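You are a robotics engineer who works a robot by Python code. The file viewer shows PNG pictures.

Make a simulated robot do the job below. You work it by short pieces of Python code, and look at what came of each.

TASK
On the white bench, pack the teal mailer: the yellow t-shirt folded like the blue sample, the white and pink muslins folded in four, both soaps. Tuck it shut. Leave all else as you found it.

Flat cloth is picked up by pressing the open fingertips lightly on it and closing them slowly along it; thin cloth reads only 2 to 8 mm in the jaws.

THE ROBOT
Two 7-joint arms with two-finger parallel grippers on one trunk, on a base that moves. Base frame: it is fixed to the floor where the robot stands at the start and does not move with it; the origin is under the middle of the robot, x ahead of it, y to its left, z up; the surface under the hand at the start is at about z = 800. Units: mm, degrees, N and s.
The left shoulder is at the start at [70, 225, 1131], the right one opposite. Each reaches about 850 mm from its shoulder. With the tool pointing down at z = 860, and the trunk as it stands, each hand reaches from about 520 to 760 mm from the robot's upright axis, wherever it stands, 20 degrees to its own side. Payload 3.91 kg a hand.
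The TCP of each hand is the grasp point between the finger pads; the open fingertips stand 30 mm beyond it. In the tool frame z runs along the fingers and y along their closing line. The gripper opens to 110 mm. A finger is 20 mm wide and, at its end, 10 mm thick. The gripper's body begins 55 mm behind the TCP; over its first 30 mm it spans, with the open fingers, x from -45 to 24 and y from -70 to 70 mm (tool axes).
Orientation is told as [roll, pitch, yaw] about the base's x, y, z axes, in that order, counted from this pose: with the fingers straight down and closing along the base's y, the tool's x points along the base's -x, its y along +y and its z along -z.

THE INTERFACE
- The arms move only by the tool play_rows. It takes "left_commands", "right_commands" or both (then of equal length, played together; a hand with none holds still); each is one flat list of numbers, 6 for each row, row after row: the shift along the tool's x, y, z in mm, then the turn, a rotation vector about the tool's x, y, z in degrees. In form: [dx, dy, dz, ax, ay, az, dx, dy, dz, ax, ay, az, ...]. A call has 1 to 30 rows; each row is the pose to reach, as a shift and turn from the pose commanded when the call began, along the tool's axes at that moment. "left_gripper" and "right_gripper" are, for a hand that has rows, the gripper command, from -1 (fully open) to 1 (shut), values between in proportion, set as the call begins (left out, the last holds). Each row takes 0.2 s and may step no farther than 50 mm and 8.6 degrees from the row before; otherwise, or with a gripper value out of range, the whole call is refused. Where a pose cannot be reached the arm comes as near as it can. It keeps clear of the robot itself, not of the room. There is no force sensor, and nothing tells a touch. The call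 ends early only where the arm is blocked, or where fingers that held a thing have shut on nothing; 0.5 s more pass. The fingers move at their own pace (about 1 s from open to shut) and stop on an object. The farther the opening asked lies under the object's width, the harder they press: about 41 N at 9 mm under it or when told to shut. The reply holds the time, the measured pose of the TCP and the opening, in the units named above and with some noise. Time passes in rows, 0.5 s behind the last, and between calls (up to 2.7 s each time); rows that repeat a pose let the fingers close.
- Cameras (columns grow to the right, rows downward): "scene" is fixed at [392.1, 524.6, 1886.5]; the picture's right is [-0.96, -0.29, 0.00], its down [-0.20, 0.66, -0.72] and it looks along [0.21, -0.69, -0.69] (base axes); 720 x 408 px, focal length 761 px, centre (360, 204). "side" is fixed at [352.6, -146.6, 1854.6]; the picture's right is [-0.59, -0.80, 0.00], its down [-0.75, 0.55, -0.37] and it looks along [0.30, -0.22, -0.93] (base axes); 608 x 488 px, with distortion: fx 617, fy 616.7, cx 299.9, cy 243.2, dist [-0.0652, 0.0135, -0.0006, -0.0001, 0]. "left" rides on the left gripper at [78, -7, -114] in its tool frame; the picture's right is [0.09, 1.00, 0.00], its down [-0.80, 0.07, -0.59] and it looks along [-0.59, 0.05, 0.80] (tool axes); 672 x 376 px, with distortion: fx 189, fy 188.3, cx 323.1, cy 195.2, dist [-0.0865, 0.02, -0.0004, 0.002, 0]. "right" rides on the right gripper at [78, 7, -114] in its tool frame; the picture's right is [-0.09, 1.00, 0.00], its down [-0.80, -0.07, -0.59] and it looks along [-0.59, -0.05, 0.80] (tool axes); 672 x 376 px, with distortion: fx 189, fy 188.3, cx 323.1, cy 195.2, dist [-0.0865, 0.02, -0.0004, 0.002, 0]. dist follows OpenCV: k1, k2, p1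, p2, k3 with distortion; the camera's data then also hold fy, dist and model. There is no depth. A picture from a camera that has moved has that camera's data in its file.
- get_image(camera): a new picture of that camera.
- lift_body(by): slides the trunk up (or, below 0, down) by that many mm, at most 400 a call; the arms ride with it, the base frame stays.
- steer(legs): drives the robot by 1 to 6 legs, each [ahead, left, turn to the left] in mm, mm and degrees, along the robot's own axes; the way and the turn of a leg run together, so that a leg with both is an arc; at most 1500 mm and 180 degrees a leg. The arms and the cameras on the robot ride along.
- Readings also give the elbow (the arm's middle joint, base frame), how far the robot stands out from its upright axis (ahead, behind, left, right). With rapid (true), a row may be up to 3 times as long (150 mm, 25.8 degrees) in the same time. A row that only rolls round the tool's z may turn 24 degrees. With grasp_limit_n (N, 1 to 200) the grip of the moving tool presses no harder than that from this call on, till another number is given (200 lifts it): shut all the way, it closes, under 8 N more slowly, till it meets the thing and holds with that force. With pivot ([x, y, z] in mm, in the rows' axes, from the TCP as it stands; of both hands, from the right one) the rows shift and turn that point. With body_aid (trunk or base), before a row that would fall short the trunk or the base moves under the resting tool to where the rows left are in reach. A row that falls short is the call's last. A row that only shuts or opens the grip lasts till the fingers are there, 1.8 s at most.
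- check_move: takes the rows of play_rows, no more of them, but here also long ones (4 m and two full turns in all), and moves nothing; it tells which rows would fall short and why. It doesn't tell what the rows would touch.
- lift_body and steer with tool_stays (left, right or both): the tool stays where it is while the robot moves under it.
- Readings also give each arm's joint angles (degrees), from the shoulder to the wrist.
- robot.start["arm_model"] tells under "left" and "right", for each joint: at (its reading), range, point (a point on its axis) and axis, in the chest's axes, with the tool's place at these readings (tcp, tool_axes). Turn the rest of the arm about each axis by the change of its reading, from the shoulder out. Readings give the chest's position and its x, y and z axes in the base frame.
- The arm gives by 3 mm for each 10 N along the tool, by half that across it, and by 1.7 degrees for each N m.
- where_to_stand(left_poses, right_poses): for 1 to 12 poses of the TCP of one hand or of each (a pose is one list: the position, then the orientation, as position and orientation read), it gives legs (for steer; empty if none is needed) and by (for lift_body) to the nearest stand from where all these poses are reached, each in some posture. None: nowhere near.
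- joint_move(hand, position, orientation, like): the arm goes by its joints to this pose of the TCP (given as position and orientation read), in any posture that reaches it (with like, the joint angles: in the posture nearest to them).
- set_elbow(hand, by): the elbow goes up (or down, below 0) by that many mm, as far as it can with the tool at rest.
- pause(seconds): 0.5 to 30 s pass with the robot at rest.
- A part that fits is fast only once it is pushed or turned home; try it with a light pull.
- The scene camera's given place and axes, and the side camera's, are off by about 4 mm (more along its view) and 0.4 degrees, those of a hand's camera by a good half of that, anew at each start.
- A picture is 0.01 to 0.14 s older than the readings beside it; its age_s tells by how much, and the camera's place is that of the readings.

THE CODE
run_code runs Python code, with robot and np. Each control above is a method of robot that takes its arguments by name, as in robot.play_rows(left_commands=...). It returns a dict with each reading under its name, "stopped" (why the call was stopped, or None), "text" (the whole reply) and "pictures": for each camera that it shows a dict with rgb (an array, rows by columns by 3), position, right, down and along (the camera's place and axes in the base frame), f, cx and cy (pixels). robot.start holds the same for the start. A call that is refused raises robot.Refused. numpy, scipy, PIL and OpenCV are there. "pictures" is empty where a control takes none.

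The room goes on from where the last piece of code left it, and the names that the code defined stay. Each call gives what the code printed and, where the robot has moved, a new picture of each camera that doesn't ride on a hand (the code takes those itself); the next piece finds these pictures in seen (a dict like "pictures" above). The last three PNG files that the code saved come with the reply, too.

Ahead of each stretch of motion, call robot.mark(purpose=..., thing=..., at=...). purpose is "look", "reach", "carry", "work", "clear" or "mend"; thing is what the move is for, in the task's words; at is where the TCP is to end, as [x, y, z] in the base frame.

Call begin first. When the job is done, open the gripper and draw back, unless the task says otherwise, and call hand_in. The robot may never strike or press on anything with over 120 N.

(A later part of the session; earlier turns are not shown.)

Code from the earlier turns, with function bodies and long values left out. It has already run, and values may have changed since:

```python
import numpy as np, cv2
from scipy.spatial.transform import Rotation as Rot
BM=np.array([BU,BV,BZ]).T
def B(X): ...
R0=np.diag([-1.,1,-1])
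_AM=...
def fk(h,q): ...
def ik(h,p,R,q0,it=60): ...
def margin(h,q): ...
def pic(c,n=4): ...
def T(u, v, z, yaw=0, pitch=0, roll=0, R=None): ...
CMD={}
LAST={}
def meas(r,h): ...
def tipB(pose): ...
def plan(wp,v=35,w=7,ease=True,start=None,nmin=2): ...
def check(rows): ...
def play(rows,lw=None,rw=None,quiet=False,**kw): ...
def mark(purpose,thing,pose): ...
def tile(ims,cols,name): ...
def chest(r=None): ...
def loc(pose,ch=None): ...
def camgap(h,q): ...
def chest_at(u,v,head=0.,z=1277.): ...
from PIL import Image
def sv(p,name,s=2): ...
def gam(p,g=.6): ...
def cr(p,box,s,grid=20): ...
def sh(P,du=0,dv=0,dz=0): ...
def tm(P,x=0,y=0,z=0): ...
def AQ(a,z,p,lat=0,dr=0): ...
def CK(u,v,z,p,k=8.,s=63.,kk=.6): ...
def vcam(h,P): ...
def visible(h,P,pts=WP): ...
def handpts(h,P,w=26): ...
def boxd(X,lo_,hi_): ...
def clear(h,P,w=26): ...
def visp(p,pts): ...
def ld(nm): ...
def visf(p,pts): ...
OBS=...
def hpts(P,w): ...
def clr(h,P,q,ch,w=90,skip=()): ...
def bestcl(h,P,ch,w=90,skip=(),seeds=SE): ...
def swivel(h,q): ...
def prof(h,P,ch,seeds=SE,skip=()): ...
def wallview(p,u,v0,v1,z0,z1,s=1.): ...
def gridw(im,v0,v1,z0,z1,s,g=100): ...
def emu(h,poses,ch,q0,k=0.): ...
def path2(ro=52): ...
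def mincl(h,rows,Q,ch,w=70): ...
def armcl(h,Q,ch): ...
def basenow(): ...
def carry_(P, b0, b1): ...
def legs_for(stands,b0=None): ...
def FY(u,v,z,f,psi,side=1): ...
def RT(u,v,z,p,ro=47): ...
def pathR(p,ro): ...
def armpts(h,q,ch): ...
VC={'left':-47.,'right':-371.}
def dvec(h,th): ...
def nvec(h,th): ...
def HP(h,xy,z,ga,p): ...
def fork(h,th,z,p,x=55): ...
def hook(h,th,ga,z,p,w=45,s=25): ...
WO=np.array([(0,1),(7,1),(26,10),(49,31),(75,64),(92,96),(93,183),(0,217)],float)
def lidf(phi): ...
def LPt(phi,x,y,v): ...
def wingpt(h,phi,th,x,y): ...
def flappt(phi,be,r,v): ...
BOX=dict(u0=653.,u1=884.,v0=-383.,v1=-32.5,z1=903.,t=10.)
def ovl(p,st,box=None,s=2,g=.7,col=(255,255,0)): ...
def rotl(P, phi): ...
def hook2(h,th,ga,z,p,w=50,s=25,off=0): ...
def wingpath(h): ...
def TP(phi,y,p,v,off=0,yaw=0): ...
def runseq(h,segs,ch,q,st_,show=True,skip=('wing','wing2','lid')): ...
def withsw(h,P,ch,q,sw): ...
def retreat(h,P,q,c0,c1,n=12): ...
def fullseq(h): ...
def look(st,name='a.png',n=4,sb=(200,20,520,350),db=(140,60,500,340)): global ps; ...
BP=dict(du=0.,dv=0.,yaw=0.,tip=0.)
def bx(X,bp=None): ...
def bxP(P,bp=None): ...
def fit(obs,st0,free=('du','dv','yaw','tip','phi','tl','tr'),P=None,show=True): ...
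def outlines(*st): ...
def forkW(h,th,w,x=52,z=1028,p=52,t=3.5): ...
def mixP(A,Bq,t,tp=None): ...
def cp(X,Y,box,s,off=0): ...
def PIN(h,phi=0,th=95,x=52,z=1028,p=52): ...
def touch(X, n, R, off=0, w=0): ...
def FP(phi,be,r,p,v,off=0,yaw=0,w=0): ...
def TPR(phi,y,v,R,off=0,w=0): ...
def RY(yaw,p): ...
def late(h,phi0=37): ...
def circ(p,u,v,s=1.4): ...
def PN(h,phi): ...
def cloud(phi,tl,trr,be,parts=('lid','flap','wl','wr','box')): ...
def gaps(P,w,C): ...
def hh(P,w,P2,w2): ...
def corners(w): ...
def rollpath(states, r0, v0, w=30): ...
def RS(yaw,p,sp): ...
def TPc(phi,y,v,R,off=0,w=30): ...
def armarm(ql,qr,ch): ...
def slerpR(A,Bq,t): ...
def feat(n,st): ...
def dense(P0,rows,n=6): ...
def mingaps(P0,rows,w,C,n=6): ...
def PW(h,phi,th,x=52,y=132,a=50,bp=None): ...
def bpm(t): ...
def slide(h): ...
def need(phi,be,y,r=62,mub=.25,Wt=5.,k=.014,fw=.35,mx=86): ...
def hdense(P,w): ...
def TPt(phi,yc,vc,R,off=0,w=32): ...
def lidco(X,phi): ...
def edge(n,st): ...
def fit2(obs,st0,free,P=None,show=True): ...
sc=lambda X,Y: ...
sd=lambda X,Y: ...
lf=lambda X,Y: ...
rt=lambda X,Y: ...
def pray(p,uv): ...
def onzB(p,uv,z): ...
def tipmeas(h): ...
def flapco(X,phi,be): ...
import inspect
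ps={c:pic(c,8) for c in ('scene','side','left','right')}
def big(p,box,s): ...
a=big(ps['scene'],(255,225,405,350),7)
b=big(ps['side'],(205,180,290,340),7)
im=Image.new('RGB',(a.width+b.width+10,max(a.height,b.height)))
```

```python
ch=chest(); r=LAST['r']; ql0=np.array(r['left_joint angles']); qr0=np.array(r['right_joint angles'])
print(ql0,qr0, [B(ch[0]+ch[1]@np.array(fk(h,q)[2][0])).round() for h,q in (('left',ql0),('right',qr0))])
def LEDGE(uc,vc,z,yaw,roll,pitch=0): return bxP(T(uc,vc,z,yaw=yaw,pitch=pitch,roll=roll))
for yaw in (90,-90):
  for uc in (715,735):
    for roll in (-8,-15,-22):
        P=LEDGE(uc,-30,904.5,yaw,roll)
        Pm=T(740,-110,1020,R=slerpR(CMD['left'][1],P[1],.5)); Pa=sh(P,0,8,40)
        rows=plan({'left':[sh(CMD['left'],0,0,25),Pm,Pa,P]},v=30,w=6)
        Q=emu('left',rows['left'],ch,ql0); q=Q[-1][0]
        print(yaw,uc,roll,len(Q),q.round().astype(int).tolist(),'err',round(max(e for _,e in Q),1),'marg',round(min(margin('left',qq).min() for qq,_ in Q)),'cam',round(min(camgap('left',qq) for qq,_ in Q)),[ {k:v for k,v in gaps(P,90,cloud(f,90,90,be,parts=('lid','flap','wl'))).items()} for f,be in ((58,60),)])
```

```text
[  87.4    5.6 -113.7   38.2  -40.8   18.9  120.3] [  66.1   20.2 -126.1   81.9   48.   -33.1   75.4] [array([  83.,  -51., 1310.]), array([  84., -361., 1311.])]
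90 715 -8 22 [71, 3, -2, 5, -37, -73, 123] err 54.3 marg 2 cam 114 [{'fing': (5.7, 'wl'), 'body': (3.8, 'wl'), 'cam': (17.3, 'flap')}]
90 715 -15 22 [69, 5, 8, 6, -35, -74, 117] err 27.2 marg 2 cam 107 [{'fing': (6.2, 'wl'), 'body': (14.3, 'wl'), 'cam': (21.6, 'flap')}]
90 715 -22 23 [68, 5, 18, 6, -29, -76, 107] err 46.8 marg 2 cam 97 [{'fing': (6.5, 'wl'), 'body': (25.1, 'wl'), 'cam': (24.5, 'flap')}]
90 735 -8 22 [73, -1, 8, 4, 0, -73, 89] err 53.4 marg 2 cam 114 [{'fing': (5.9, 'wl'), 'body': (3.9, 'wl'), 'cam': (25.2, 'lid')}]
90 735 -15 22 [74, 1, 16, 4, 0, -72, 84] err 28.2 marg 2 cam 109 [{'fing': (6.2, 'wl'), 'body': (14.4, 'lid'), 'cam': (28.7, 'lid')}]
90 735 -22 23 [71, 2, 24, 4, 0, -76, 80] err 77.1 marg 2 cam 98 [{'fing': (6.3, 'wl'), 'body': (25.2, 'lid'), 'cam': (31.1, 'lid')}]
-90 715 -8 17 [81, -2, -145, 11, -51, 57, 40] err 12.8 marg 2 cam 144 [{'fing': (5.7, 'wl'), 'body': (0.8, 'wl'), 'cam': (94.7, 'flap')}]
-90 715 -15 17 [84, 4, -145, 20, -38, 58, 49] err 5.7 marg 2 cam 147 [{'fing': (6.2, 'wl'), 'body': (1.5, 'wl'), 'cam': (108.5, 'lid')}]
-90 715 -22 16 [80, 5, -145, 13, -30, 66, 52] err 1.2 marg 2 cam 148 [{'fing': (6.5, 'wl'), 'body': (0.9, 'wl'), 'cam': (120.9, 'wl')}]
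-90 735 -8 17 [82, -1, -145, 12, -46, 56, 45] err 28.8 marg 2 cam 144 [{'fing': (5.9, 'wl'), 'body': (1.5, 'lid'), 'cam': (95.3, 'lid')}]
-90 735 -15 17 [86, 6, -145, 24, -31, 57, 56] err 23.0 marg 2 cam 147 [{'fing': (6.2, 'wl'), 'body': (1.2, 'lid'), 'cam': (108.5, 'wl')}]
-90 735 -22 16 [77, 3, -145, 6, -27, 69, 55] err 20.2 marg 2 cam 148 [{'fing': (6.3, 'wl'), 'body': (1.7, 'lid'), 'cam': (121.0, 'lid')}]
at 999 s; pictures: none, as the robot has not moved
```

```python
print(basenow())
def stt(phi,be,yaw=30,p=82,dr=0,off=0): return (phi,be,yaw,p,dr,off)
S=[stt(61,44,p=66,off=12),stt(61,46,p=66),stt(61,60,p=70),stt(61,75,p=74),stt(62,90,p=78),stt(63,102,p=81),stt(65,110,p=82),stt(70,108,p=82),stt(74,104,p=82)]
for ub in (11,40,60,80,100):
  for zc in (1310,1260):
    c2=chest_at(ub,-210,head=-19.5,z=zc)
    out=[]
    for uc,roll in ((712,-20),(730,-20)):
        P=LEDGE(uc,-30,904.5,90,roll)
        best=None
        for q0 in ([71,3,-2,30,-37,-73,123],[80,10,-60,40,-30,-20,60],[80,10,-100,40,30,30,0],[85,5,-110,40,-40,20,160]):
            Q=emu('left',[P]*4,c2,np.array(q0,float),k=.3); q,e=Q[-1]
            s_=(round(e,1),-round(margin('left',q).min()),q.round().astype(int).tolist())
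            if best is None or s_<best: best=s_
        out.append(best)
    PR,info=rollpath(S,55,-115,32)
    rows=plan({'right':[sh(CMD['right'],-55,20,-15)]+PR},v=30,w=6); Q=emu('right',rows['right'],c2,qr0)
    print(ub,zc,out,'R',Q[-1][0].round().astype(int).tolist(),round(max(e for _,e in Q),1),round(min(margin('right',qq).min() for qq,_ in Q)),round(min(camgap('right',qq) for qq,_ in Q)))
print(chest()[1].round(3),chest_at(11,-210,head=-19.5,z=1310))
print(chest()[0])
```

```text
(np.float64(10.964760248800236), np.float64(-210.4086120687229), 0.3000000000000007)
11 1310 [(np.float64(0.0), -21, [57, -2, 22, 28, -5, -87, 85]), (np.float64(4.5), -2, [72, 3, 22, 4, 0, -75, 81])] R [61, 10, -123, 67, 44, -31, 80] 0.3 19 146
11 1260 [(np.float64(0.0), -19, [57, -4, 22, 39, -6, -96, 88]), (np.float64(0.0), -21, [64, -2, 21, 25, 0, -90, 83])] R [67, 15, -121, 78, 41, -34, 78] 0.2 20 143
40 1310 [(np.float64(0.0), -18, [48, -5, 23, 46, -11, -95, 90]), (np.float64(0.0), -20, [53, -3, 22, 36, -7, -91, 87])] R [61, 11, -125, 72, 48, -34, 76] 0.3 17 141
40 1260 [(np.float64(0.0), -14, [53, -4, 31, 45, -45, -101, 120]), (np.float64(0.0), -19, [57, -1, 27, 35, -41, -96, 118])] R [66, 16, -123, 83, 46, -37, 73] 0.2 18 137
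60 1310 [(np.float64(0.0), -24, [86, 21, -118, 42, -56, 36, -148]), (np.float64(0.0), -17, [47, -6, 23, 47, -12, -95, 90])] R [60, 12, -127, 76, 51, -36, 73] 0.3 15 137
60 1260 [(np.float64(0.0), -10, [44, -9, 22, 61, -6, -105, 87]), (np.float64(0.0), -14, [53, -4, 32, 44, -48, -101, 122])] R [66, 16, -124, 86, 49, -39, 70] 0.2 17 133
80 1310 [(np.float64(0.0), -14, [38, -9, 23, 63, -10, -101, 88]), (np.float64(0.0), -22, [85, 21, -115, 42, -58, 34, -150])] R [60, 12, -128, 79, 55, -37, 70] 0.3 14 134
80 1260 [(np.float64(0.0), -7, [40, -10, 21, 68, -3, -108, 84]), (np.float64(0.0), -10, [43, -9, 22, 62, -6, -105, 86])] R [65, 16, -125, 89, 53, -41, 66] 0.2 15 129
100 1310 [(np.float64(0.0), -12, [34, -11, 22, 69, -7, -103, 85]), (np.float64(0.0), -13, [38, -10, 23, 63, -10, -101, 88])] R [59, 12, -130, 81, 59, -39, 66] 0.3 10 129
100 1260 [(np.float64(0.0), -5, [35, -10, 17, 75, 5, -110, 78]), (np.float64(0.0), -7, [39, -10, 20, 69, -2, -108, 83])] R [64, 16, -127, 92, 57, -42, 62] 0.2 10 124
[[ 0.944  0.329  0.004]
 [-0.329  0.944 -0.002]
 [-0.004  0.     1.   ]] (array([ -55.95981807, -202.96181602, 1310.        ]), array([[ 0.94264149,  0.33380686,  0.        ],
       [-0.33380686,  0.94264149, -0.        ],
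       [-0.        ,  0.        ,  1.        ]]))
[ -53.7 -201.8 1310.3]
at 999 s; pictures: none, as the robot has not moved
```

```python
L0=CMD['left']
for uc,roll in ((712,-14),(712,-18),(720,-14)):
    P=LEDGE(uc,-30,904.5,90,roll)
    for name,wps in (('direct',[sh(L0,0,0,25),T(720,-100,1040,R=slerpR(L0[1],P[1],.45)),T(700,5,990,R=slerpR(L0[1],P[1],.9)),sh(P,0,6,30),P,tm(P,0,0,14)]),
                     ('near',[sh(L0,0,0,25),T(690,-90,1060,R=slerpR(L0[1],P[1],.3)),T(640,30,1030,R=slerpR(L0[1],P[1],.7)),T(670,15,960,R=P[1]),sh(P,0,5,25),P,tm(P,0,0,14)])):
        rows=plan({'left':wps},v=35,w=7)
        print(uc,roll,name,len(rows['left']),check(rows))
print(robot.where_to_stand(left_poses=[list(P[0])+list(Rot.from_matrix(P[1]@R0.T).as_euler('xyz',degrees=True))]))
```

```text
712 -14 direct 22 every row is in reach
712 -14 near 23 every row is in reach
712 -18 direct 22 every row is in reach
712 -18 near 23 left hand would fall short: row 15, 16, 17, 18, 19, 20, 21, 22, 23 (row 15: joint 5, 7 at its end (1 is at the shoulder); short by 4.0 mm and 4.0 degrees; another posture of the arm reaches the last pose; with body_aid the robot looks for a place from which the rows are in reach)
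720 -14 direct 22 every row is in reach
720 -14 near 23 every row is in reach
{'stopped': None, 'text': 'legs: [[150.0, 0.0, 0.0]]\nby: 0.0', 'legs': [[150.0, 0.0, 0.0]], 'by': 0.0, 'pictures': {}}
at 999 s; pictures: scene, side
```

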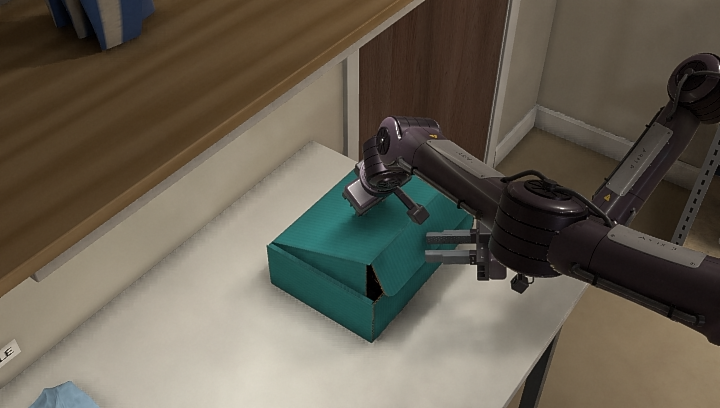

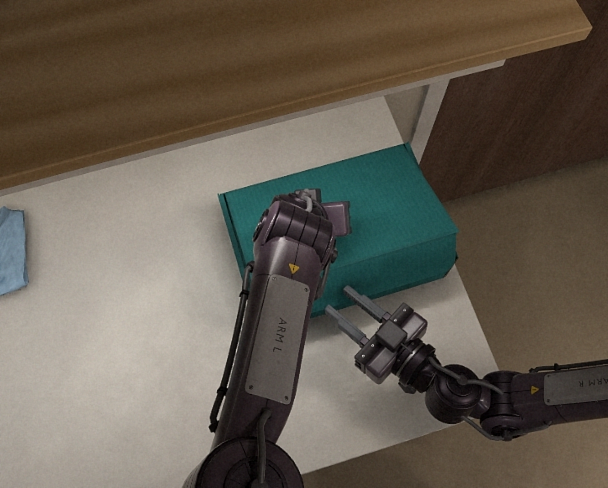

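```python
rng=np.random.default_rng(0)
def sols(h,P,c2,n=150):
    p,R=loc(P,c2); rg=_AM[h]['rg']; out=[]
    for i in range(n):
        q0=rng.uniform(rg[:,0],rg[:,1]); q0[0]=rng.uniform(40,100); q0[1]=rng.uniform(-10,40); q0[3]=40
        q,e=ik(h,p,R,q0)
        if e<.5: out.append((round(swivel(h,q)),q.round().astype(int).tolist(),round(margin(h,q).min())))
    out.sort(); res=[]
    for o in out:
        if not res or o[0]-res[-1][0]>=12: res.append(o)
    return res
print('now swivel',swivel('left',ql0))
for ub in (11,60):
    c2=chest_at(ub+2,-209,head=-19.2,z=1310)
    print(ub)
    for s in sols('left',LEDGE(715,-30,904.5,90,-14),c2): print('  ',s)
```

```text
now swivel 112.01824821047785
11
   (-23, [69, -5, 22, 10, 35, -76, 52], 8)
   (-10, [61, 2, 12, 20, -29, -82, 112], 18)
   (155, [71, -4, 23, 6, 36, -74, 52], 4)
   (174, [69, 4, 7, 7, -36, -74, 118], 5)
60
   (-144, [91, -6, 145, 39, 61, 31, -41], 2)
   (-132, [87, -6, 133, 32, 70, 22, -31], 14)
   (-118, [83, -7, 119, 25, 76, 11, -23], 8)
   (-106, [81, -6, 107, 20, 79, 0, -16], 5)
   (-91, [79, -6, 92, 15, 80, -14, -9], 4)
   (-66, [74, -9, 65, 15, 80, -39, -1], 4)
   (-54, [72, -10, 53, 18, 80, -51, 2], 4)
   (-42, [68, -11, 40, 21, 78, -63, 7], 6)
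   (-27, [61, -11, 23, 27, 74, -78, 14], 10)
   (-15, [42, -7, 14, 56, -1, -97, 85], 16)
   (-1, [57, 7, 6, 27, -75, -77, 155], 9)
   (27, [66, 11, -24, 17, -80, -49, 167], 4)
   (40, [70, 11, -37, 14, -80, -37, 170], 2)
   (87, [78, 13, -87, 24, -77, 9, -170], 2)
   (101, [81, 15, -101, 31, -71, 20, -161], 11)
   (113, [85, 16, -115, 38, -63, 30, -151], 21)
   (130, [92, 16, -132, 47, -47, 39, -136], 15)
   (142, [96, 15, -145, 52, -33, 43, -123], 2)
at 999 s; pictures: none, as the robot has not moved
```

```python
Rr=CMD['right'][1]; Pm=meas(LAST['r'],'right')
cs=B(Pm[0]+30*Pm[1][:,2]+corners(32)@Pm[1].T)
print([flapco(c,69.3,83.8).round(1).tolist() for c in cs])
print('cmd',tipB(CMD['right']).round(1),'meas',tipB(Pm).round(1))
vb=lidco(tipB(Pm),69.3)[2]
S=[stt(69.3,83.8),stt(69.4,70,off=-2),stt(69.6,56,off=-1),stt(69.6,45),stt(69.6,45,off=12)]
PR,info=rollpath(S,53,vb,32)
for P,i in zip(PR,info): print(tipB(P).round(1),i)
L0=CMD['left']
wp={'right':PR[1:],'left':[L0,sh(L0,0,0,1),sh(L0,0,0,3.5),sh(L0,2,0,15)]}
rows=plan(wp,v=9,w=5); print(len(rows['left']),check(rows))
for a,b in zip(rows['right'],rows['left']): print(tipB(a).round(1),tipB(b).round(1))
```

```text
[[63.1, 23.3, -142.1], [53.4, 3.8, -180.4], [44.4, 30.1, -140.8], [34.6, 10.6, -179.0]]
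cmd [ 626.4 -152.5  948.3] meas [ 623.4 -152.6  947.3]
[ 625.3 -152.6  946.5] (69.3, 83.8, 1, [63.0, 53.0, 44.0, 34.0])
[ 616.3 -152.6  952.1] (69.4, 70, 1, [67.0, 53.0, 51.0, 36.0])
[ 606.8 -152.7  961.5] (69.6, 56, 1, [71.0, 53.0, 57.0, 40.0])
[ 601.3 -152.8  971.2] (69.6, 45, 1, [73.0, 53.0, 63.0, 43.0])
[ 596.3 -152.8  982.1] (69.6, 45, 1, [73.0, 53.0, 63.0, 43.0])
7 every row is in reach
[ 623.5 -152.5  949. ] [ 752.6 -178.   956.2]
[ 616.3 -152.6  952.1] [ 752.6 -178.   956.2]
[ 609.8 -152.7  957.7] [ 752.6 -178.   956.7]
[ 604.7 -152.7  964.7] [ 752.6 -178.   957.7]
[ 600.8 -152.8  972.3] [ 752.6 -178.   960.2]
[ 597.4 -152.8  979.5] [ 753.9 -178.   967.5]
[ 596.3 -152.8  982.1] [ 754.6 -178.   971.2]
at 999 s; pictures: scene, side
```

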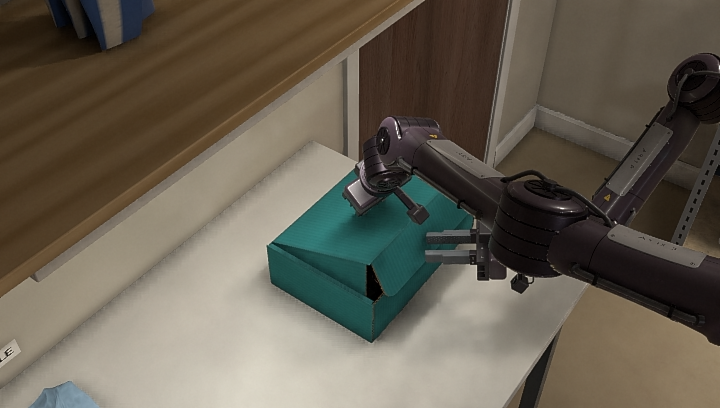

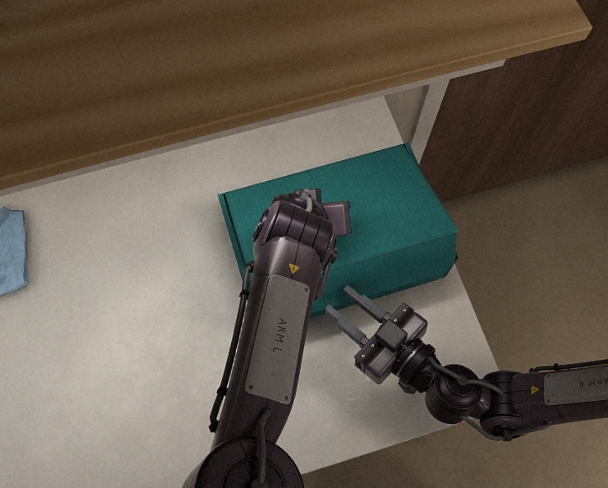

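```python
print(gaps(rows['left'][-1],32,cloud(63,90,90,50)), hh(rows['left'][-1],32,rows['right'][-1],32))
mark('mend','teal mailer: ease the tuck flap, free the left hand',rows['right'][-1])
r=play(rows)
look((69.5,90,90,46),sb=(240,60,560,390),db=(160,110,520,390))
```

```text
{'fing': (1.3, 'lid'), 'body': (34.9, 'lid'), 'cam': (41.2, 'flap')} 58
t 1000.6 base [-59.8, -202.0, -19.2] chest z 1310.1
  left tip [ 754.5 -177.8  971.1] err [-0.1  0.2 -0.1] ang 0.1 w 31.6 q [89, 6, -113, 39, -42, 19, 120] el [ 380.   32. 1296.]
  right tip [ 597.2 -153.   981.8] err [ 0.9 -0.2 -0.3] ang 0.2 w 31.6 q [67, 26, -122, 93, 49, -35, 67] el [ 334. -546. 1190.]
at 1001 s; pictures: scene, side, a.png
```

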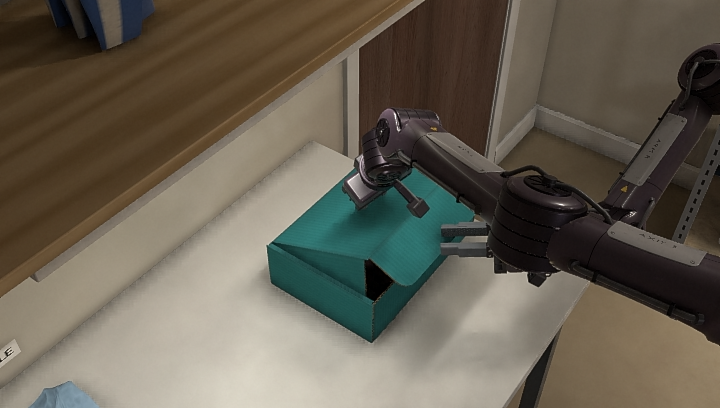

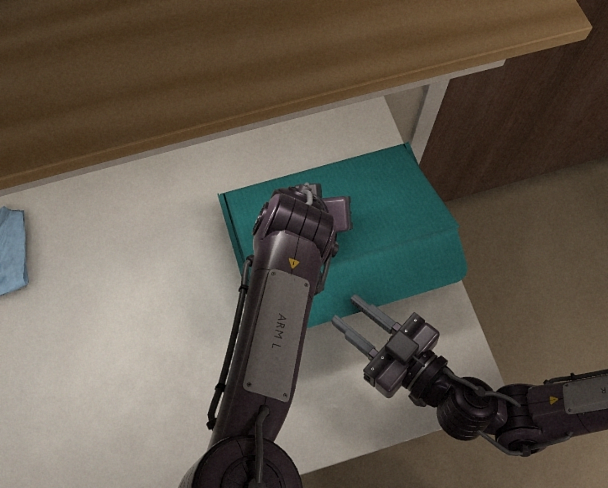

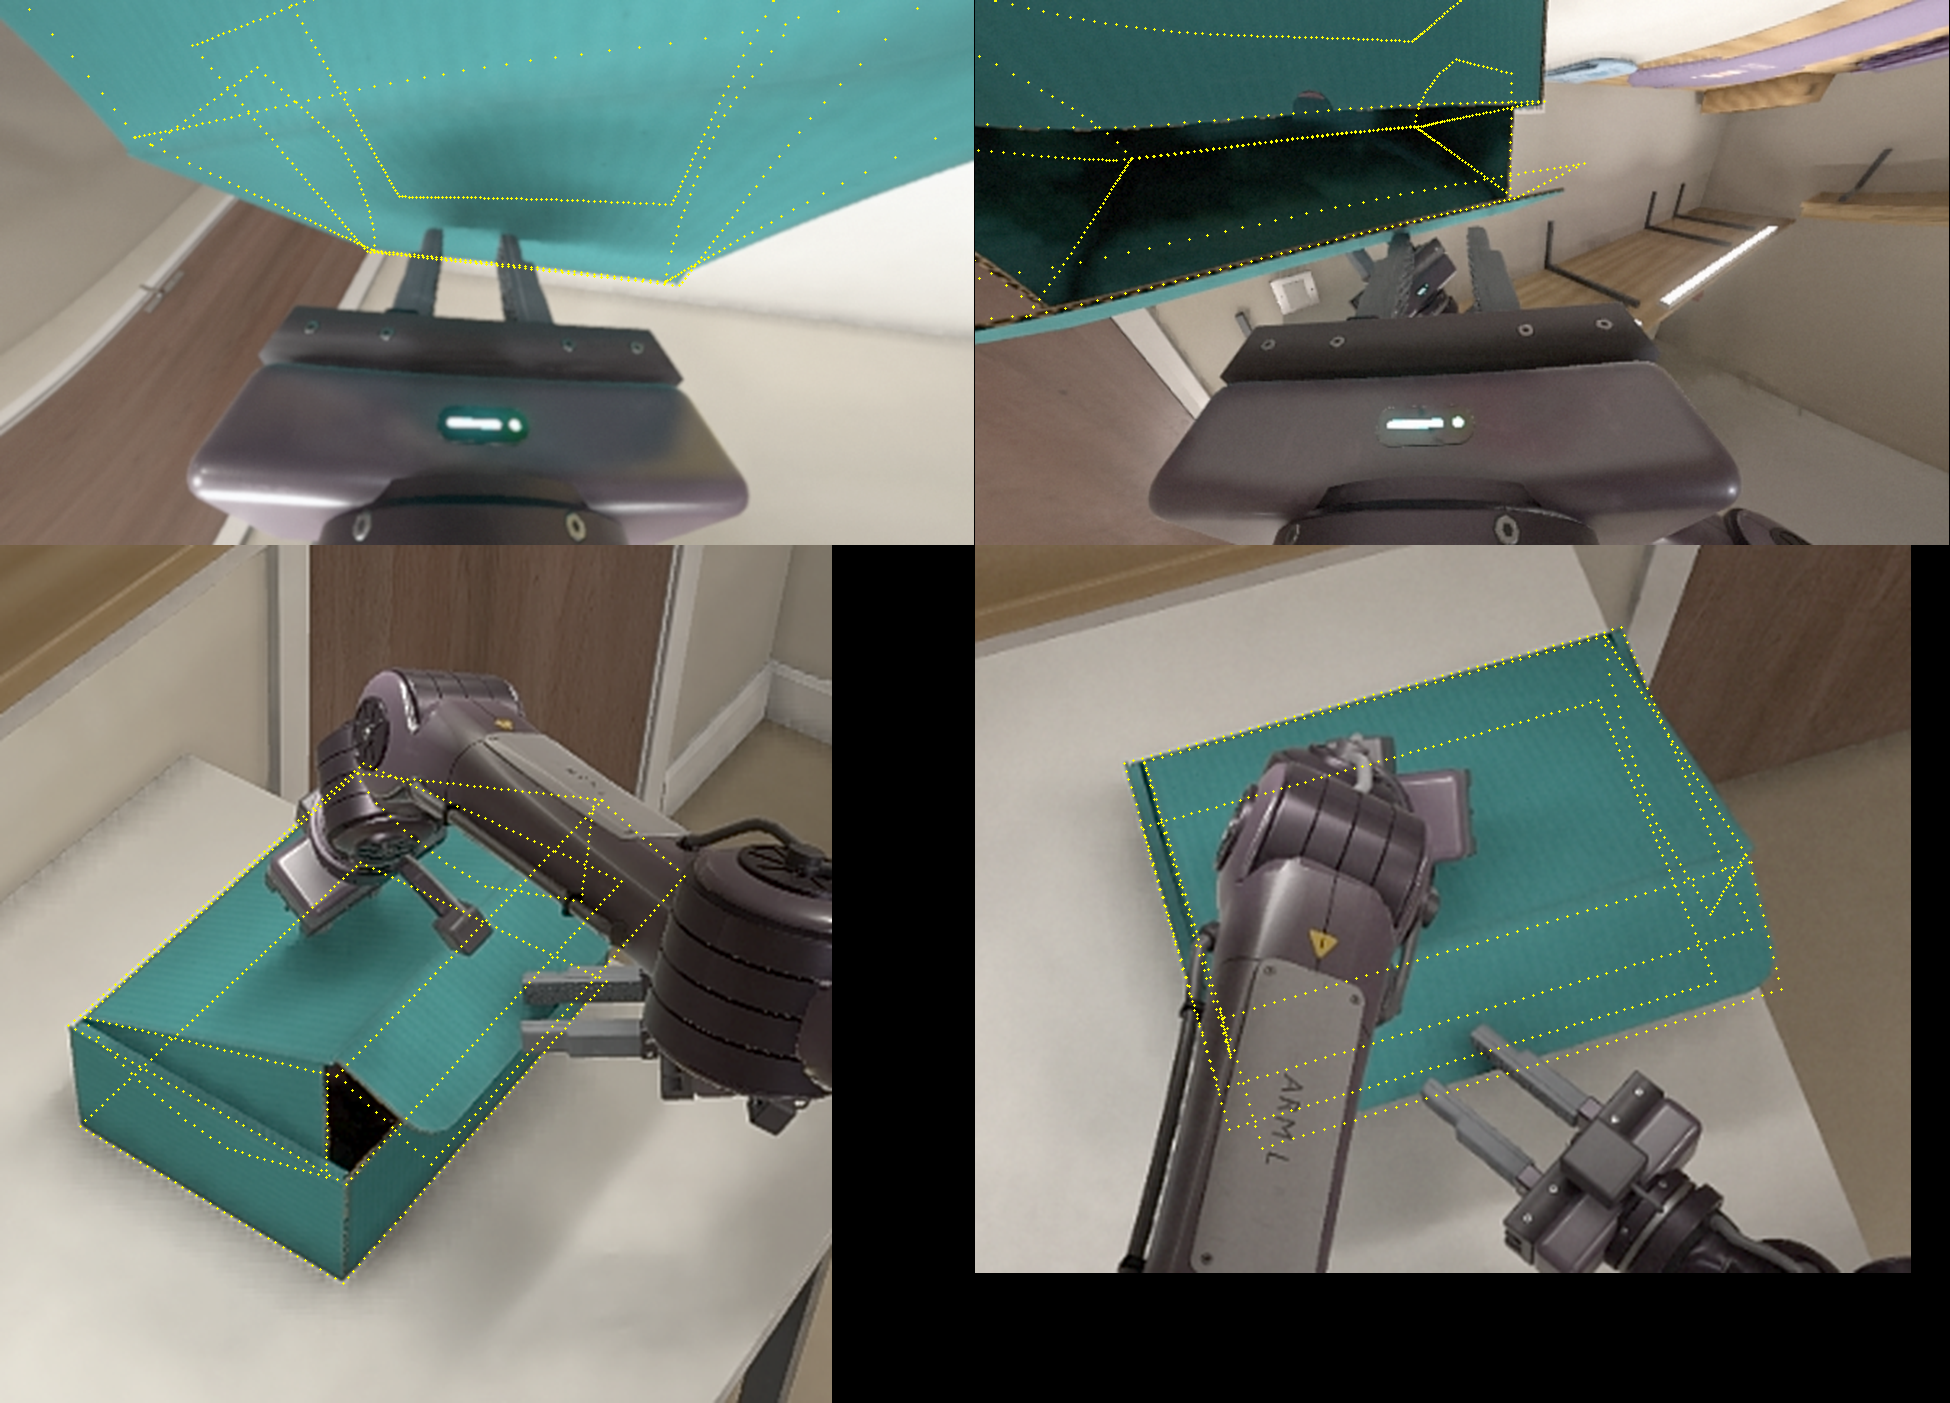

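```python
def big(p,box,s,g=.6):
    im=Image.fromarray(np.clip(255*(np.asarray(p['rgb'])/255.)**g,0,255).astype(np.uint8)).crop(box)
    return im.resize((im.width*s,im.height*s),Image.BICUBIC)
look((67.5,90,90,42),sb=(240,60,560,390),db=(160,110,520,390))
```

```text
at 1001 s; pictures: a.png
```

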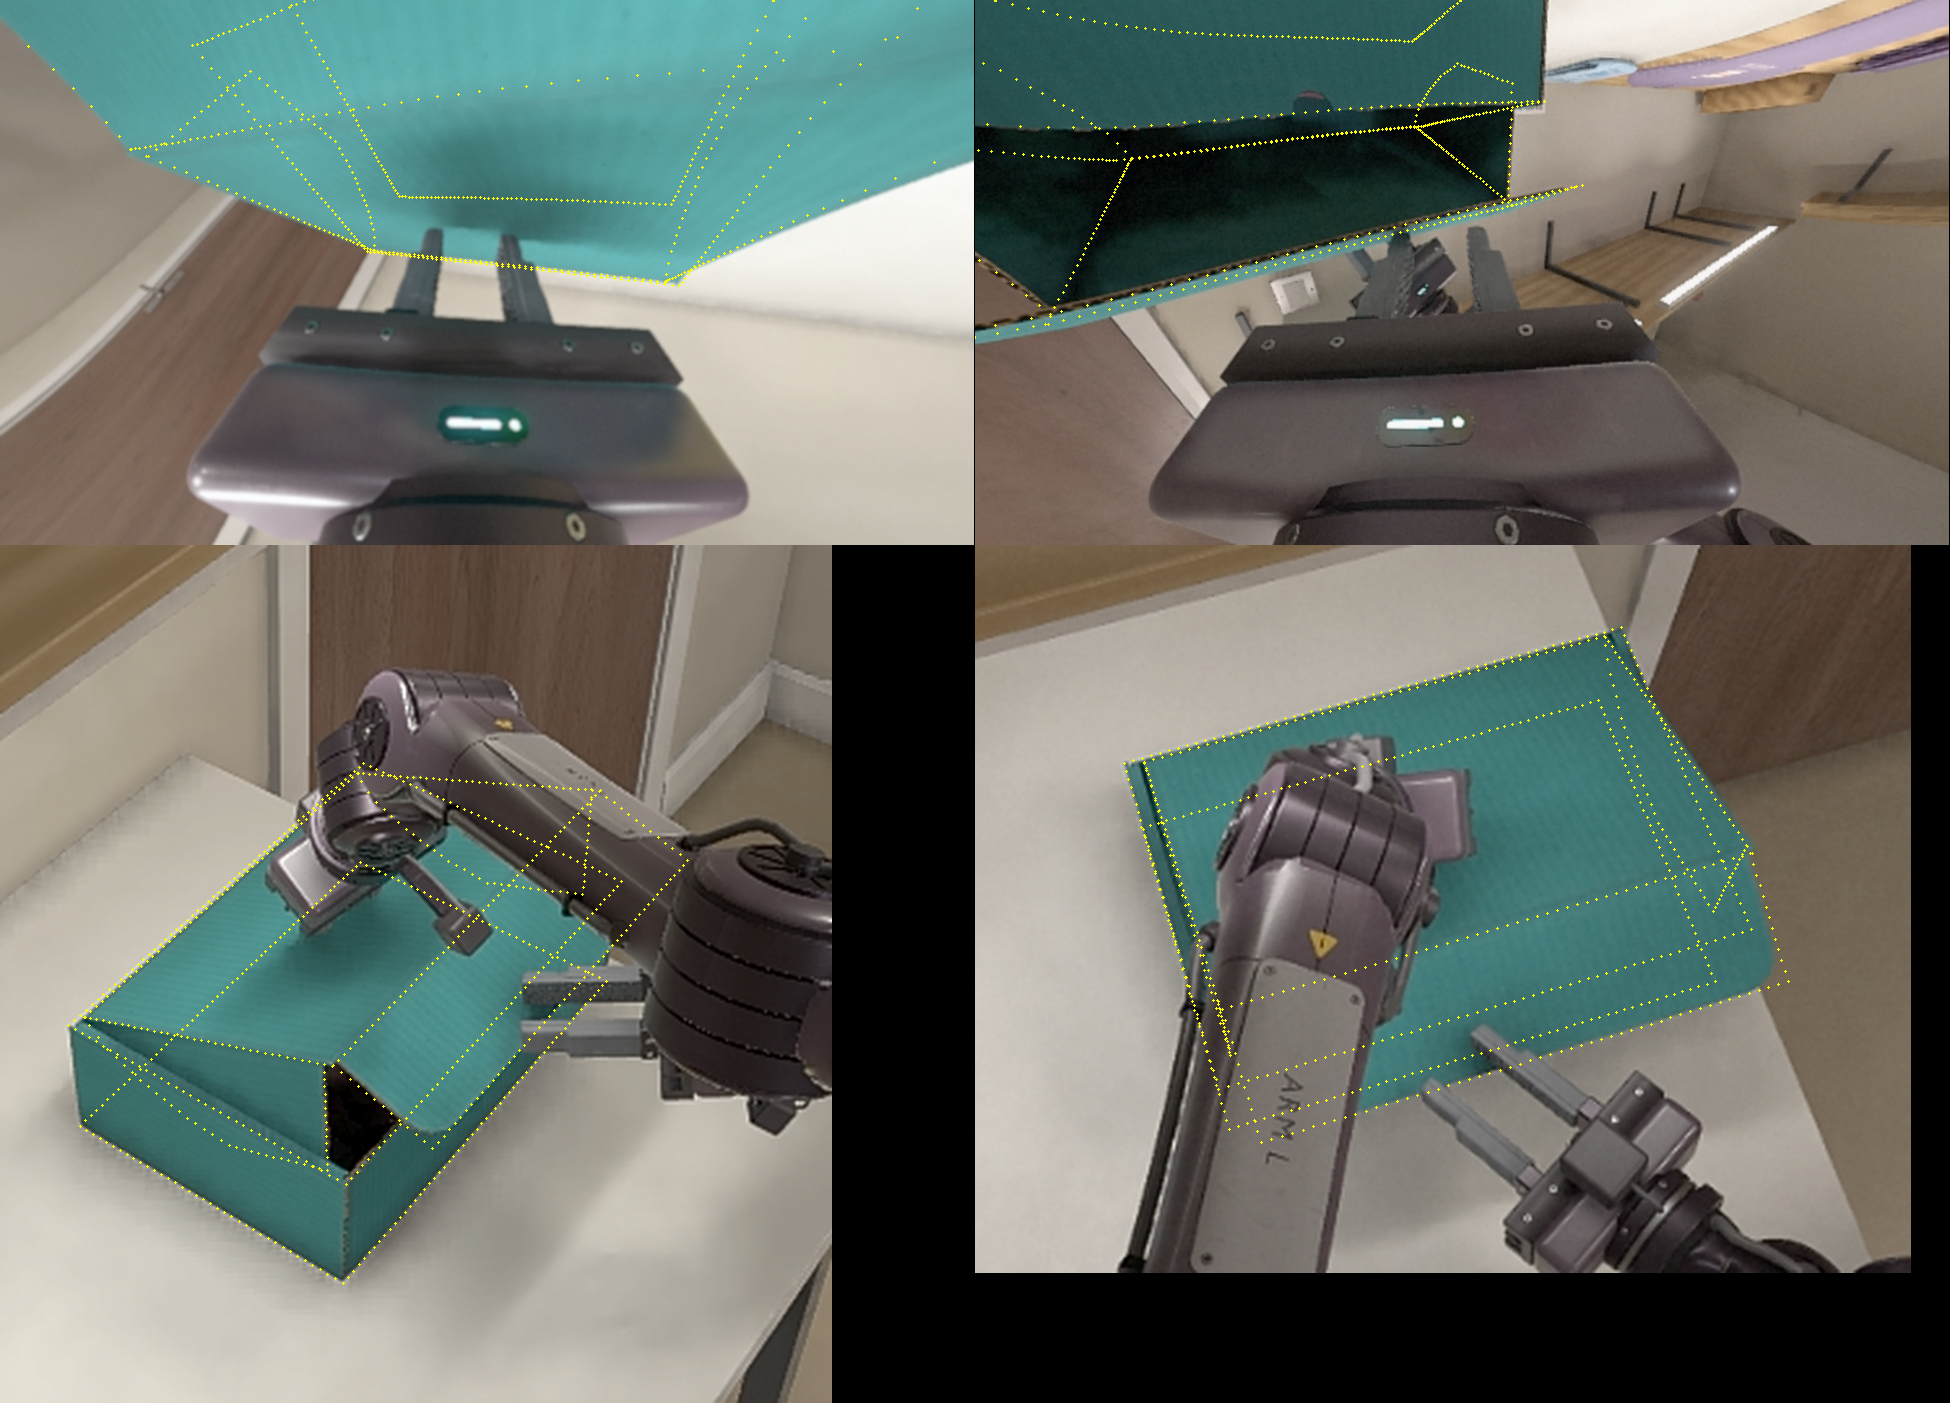

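```python
def corners(w): return np.array([[x,y,0] for x in (10,-10) for y in (w/2+9,-w/2-9)],float)
Pm=meas(LAST['r'],'right'); cs=B(Pm[0]+30*Pm[1][:,2]+corners(31.6)@Pm[1].T)
print([flapco(c,67.2,42.5).round(1).tolist() for c in cs])
def LC(P,w=110):   # the right-hand finger's lower near corners (inner, outer) of the left gripper, bench frame
    c=np.array([[x,y,30] for x in (10,-10) for y in (w/2,w/2+10,-w/2,-w/2-10)]); X=B(P[0]+c@P[1].T)
    X=X[np.argsort(X[:,1])[:4]]; X=X[np.argsort(X[:,0])[:2]]; return X[np.argsort(-X[:,1])]
def LEDGE1(uc,vin,z,p=33,ro=-11):
    P=T(uc,0,z,yaw=0,pitch=p,roll=ro); d=np.array([uc,vin,z])-LC(P)[0]; return bxP(sh(P,*d))
PL=LEDGE1(742,-29.7,904.5); print(tipB(PL).round(1),LC(PL).round(1))
L0=CMD['left']; ch=chest(); ql0=np.array(LAST['r']['left_joint angles']); qr0=np.array(LAST['r']['right_joint angles'])
def RP(phi,be,r,vc,off=0,yaw=30,p=82):
    R=RY(yaw,p); cs=corners(32)@(BM.T@R).T; a=np.radians(phi+be); n=np.array([np.cos(a),0,np.sin(a)]); k=int(np.argmin(cs@n))
    return bxP(T(*(flappt(phi,be,r,vc)+n*(2.3+off)-cs[k]),R=R))
vr=flapco(cs[1],67.2,42.5)[2]
wp={'left':[sh(L0,-4,28,30),T(738,-50,1030,R=slerpR(L0[1],PL[1],.55)),sh(PL,-3,22,85),sh(PL,0,9,22)],
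    'right':[RP(66.8,42.5,53,vr+6),RP(64.5,42.5,54,vr+50),RP(62,42.5,55,-88),RP(61,42.5,56,-74)]}
rows=plan(wp,v=35,w=6); print(len(rows['left']),check(rows))
for f in (66,61,55):
    print(f,mingaps(L0,rows['left'],110,cloud(f,90,90,43)))
print([hh(a,110,b,32) for a,b in zip(rows['left'],rows['right'])])
Q=emu('left',rows['left']+[PL,sh(PL,5,0,-14)],ch,ql0); print(Q[-1][0].round(),max(e for _,e in Q),min(margin('left',q).min() for q,_ in Q),min(camgap('left',q) for q,_ in Q))
Q2=emu('right',rows['right'],ch,qr0); print(Q2[-1][0].round(),max(e for _,e in Q2), armarm(Q[-1][0],Q2[-1][0],ch))
for a,b in zip(rows['left'],rows['right']): print(tipB(a).round(),tipB(b).round())
```

```text
[[81.8, 9.2, -140.0], [58.4, 0.8, -182.9], [72.8, 27.0, -138.6], [49.5, 18.6, -181.5]]
[738.   34.1 899.5] [[730.  -20.9 904.6]
 [730.1 -30.8 906.6]]
11 every row is in reach
66 [((1.9, 'lid'), (45.7, 'lid'), (49.1, 'flap')), ((11.8, 'lid'), (55.6, 'lid'), (60.4, 'flap')), ((28.4, 'lid'), (72.0, 'lid'), (80.1, 'flap')), ((38.0, 'lid'), (82.1, 'lid'), (94.1, 'flap')), ((46.3, 'lid'), (90.2, 'flap'), (107.1, 'flap')), ((56.2, 'lid'), (95.7, 'flap'), (115.2, 'flap')), ((45.1, 'lid'), (87.3, 'flap'), (112.3, 'flap')), ((38.6, 'lid'), (74.8, 'flap'), (109.2, 'flap')), ((29.3, 'lid'), (55.4, 'flap'), (95.5, 'flap')), ((17.9, 'wl'), (30.4, 'flap'), (75.5, 'flap')), ((12.2, 'wl'), (22.2, 'wl'), (67.1, 'flap'))]
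61 [((1.0, 'lid'), (29.9, 'lid'), (32.2, 'flap')), ((2.2, 'lid'), (39.3, 'lid'), (43.6, 'flap')), ((16.7, 'lid'), (54.6, 'lid'), (63.5, 'flap')), ((25.4, 'lid'), (63.1, 'flap'), (77.0, 'flap')), ((33.0, 'lid'), (71.4, 'flap'), (89.8, 'flap')), ((39.9, 'lid'), (78.0, 'flap'), (96.6, 'flap')), ((29.6, 'lid'), (70.3, 'flap'), (94.8, 'flap')), ((26.0, 'lid'), (59.7, 'flap'), (95.0, 'flap')), ((25.0, 'lid'), (43.2, 'flap'), (85.7, 'flap')), ((18.1, 'wl'), (28.7, 'flap'), (73.3, 'flap')), ((12.3, 'wl'), (22.9, 'wl'), (68.3, 'flap'))]
55 [((0.5, 'lid'), (10.7, 'lid'), (10.1, 'flap')), ((0.7, 'lid'), (19.5, 'lid'), (21.5, 'flap')), ((2.8, 'lid'), (33.3, 'lid'), (41.4, 'flap')), ((9.8, 'lid'), (39.8, 'flap'), (54.2, 'flap')), ((17.9, 'lid'), (50.5, 'flap'), (66.6, 'flap')), ((20.0, 'lid'), (59.3, 'flap'), (73.1, 'flap')), ((10.7, 'lid'), (52.5, 'flap'), (73.6, 'flap')), ((10.3, 'lid'), (45.7, 'flap'), (79.7, 'flap')), ((23.4, 'lid'), (35.6, 'flap'), (82.1, 'flap')), ((17.8, 'wl'), (29.8, 'wl'), (76.6, 'flap')), ((12.1, 'wl'), (23.5, 'wl'), (73.6, 'flap'))]
[65, 82, 93, 97, 97, 95, 91, 86, 72, 59, 50]
[  81.   32. -113.   57.  -28.   -0.  124.] 0.26168715076087007 29.53320382910037 150.11679019143344
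[  66.   10. -115.   83.   40.  -42.   69.] 0.26952771724421515 153
[ 754. -171.  981.] [ 598. -152.  983.]
[ 750. -149. 1002.] [ 602. -147.  987.]
[ 746. -119. 1015.] [ 603. -135.  990.]
[ 741.  -84. 1026.] [ 603. -119.  993.]
[ 738.  -50. 1030.] [ 604. -103.  997.]
[ 737.  -11. 1024.] [ 604.  -88. 1000.]
[ 736.   29. 1010.] [ 605.  -74. 1003.]
[735.  54. 991.] [ 606.  -61. 1007.]
[735.  56. 968.] [ 606.  -52. 1009.]
[737.  49. 935.] [ 607.  -46. 1011.]
[738.  43. 922.] [ 607.  -44. 1012.]
at 1001 s; pictures: scene, side
```

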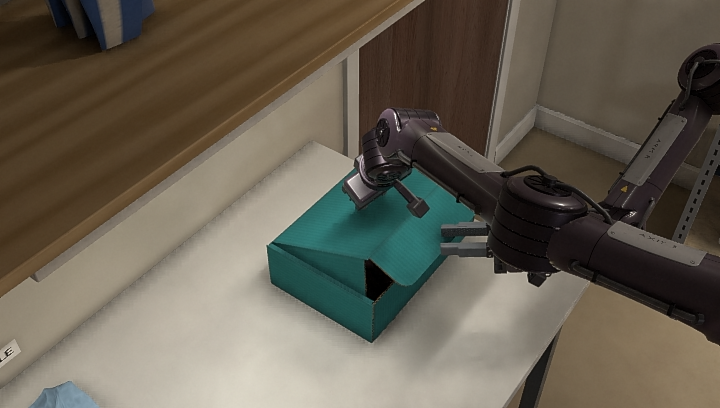

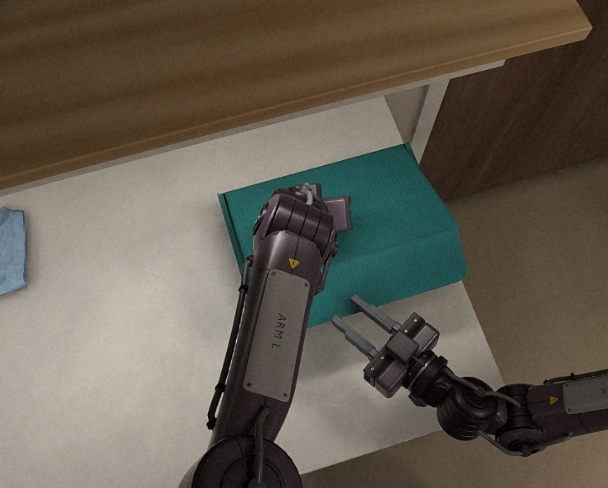

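```python
mark('reach','teal mailer: side wall, to hold it still',rows['left'][-1])
r=play(rows,lw=110)
look((63,90,90,42.5),sb=(240,60,560,390),db=(160,110,520,390))
```

```text
t 1003.9 base [-59.8, -202.0, -19.2] chest z 1310.8
  left tip [737.5  43.9 921.6] err [-0.5  0.7  0.1] ang 0.4 w 110.0 q [85, 37, -112, 64, -32, -1, 124] el [ 328.  185. 1282.]
  right tip [ 607.4  -43.9 1011.4] err [ 0.6 -0.1 -0.2] ang 0.2 w 31.6 q [66, 10, -115, 84, 40, -43, 69] el [ 352. -467. 1182.]
at 1004 s; pictures: scene, side, a.png
```

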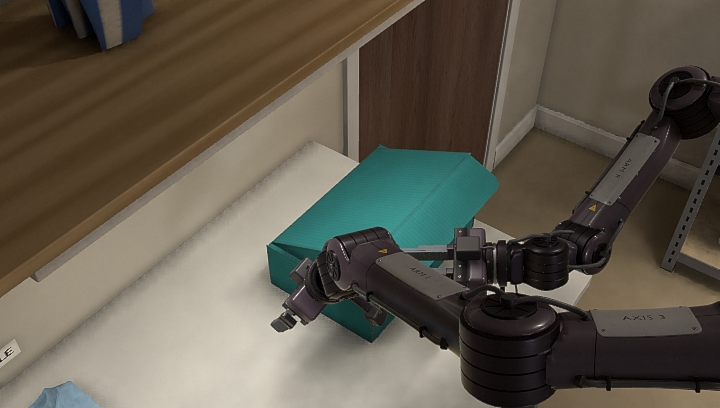

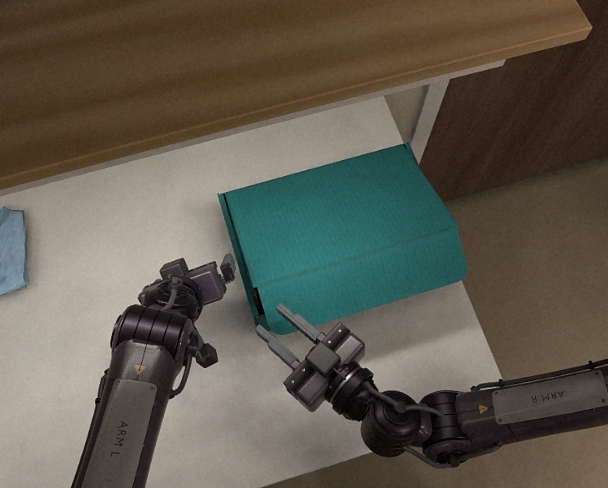

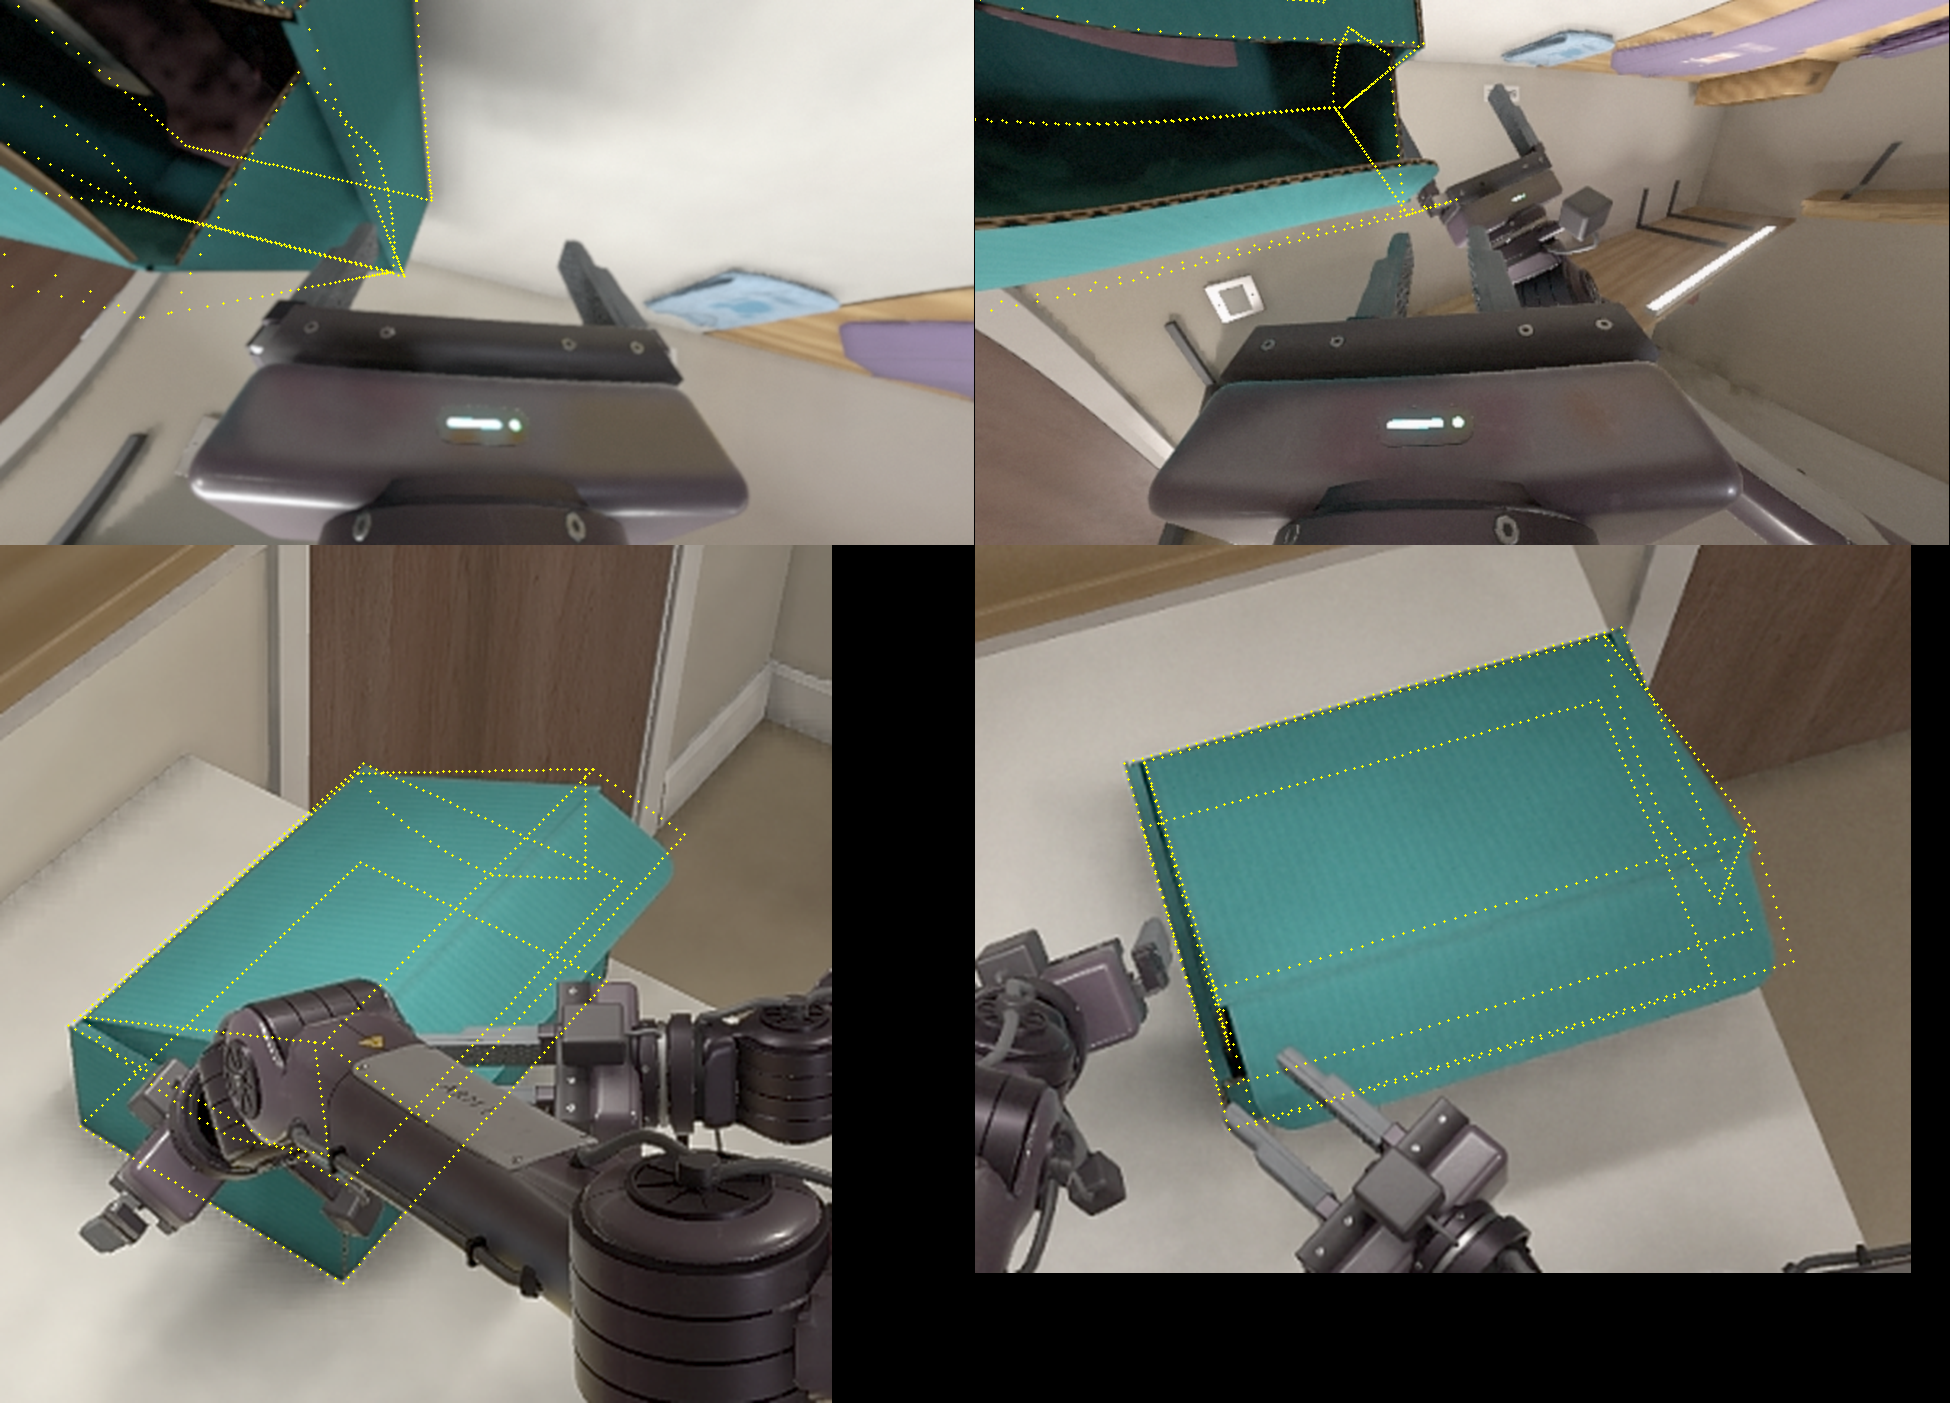

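```python
st=(67.2,90,90,42.5)
ps={c:pic(c,8) for c in ('scene','side','left','right')}
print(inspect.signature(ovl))
a=big(ps['left'],(100,0,340,260),5,.5); 
b=ovl(ps['left'],st,(100,0,340,260),3)
im=Image.new('RGB',(a.width+b.width,a.height)); im.paste(a,(0,0)); im.paste(b,(a.width,0)); 
c=big(ps['side'],(205,230,325,345),4); im.paste(c,(a.width,b.height+10)); im.save('a.png')
```

```text
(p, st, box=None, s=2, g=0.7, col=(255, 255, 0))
at 1004 s; pictures: a.png
```

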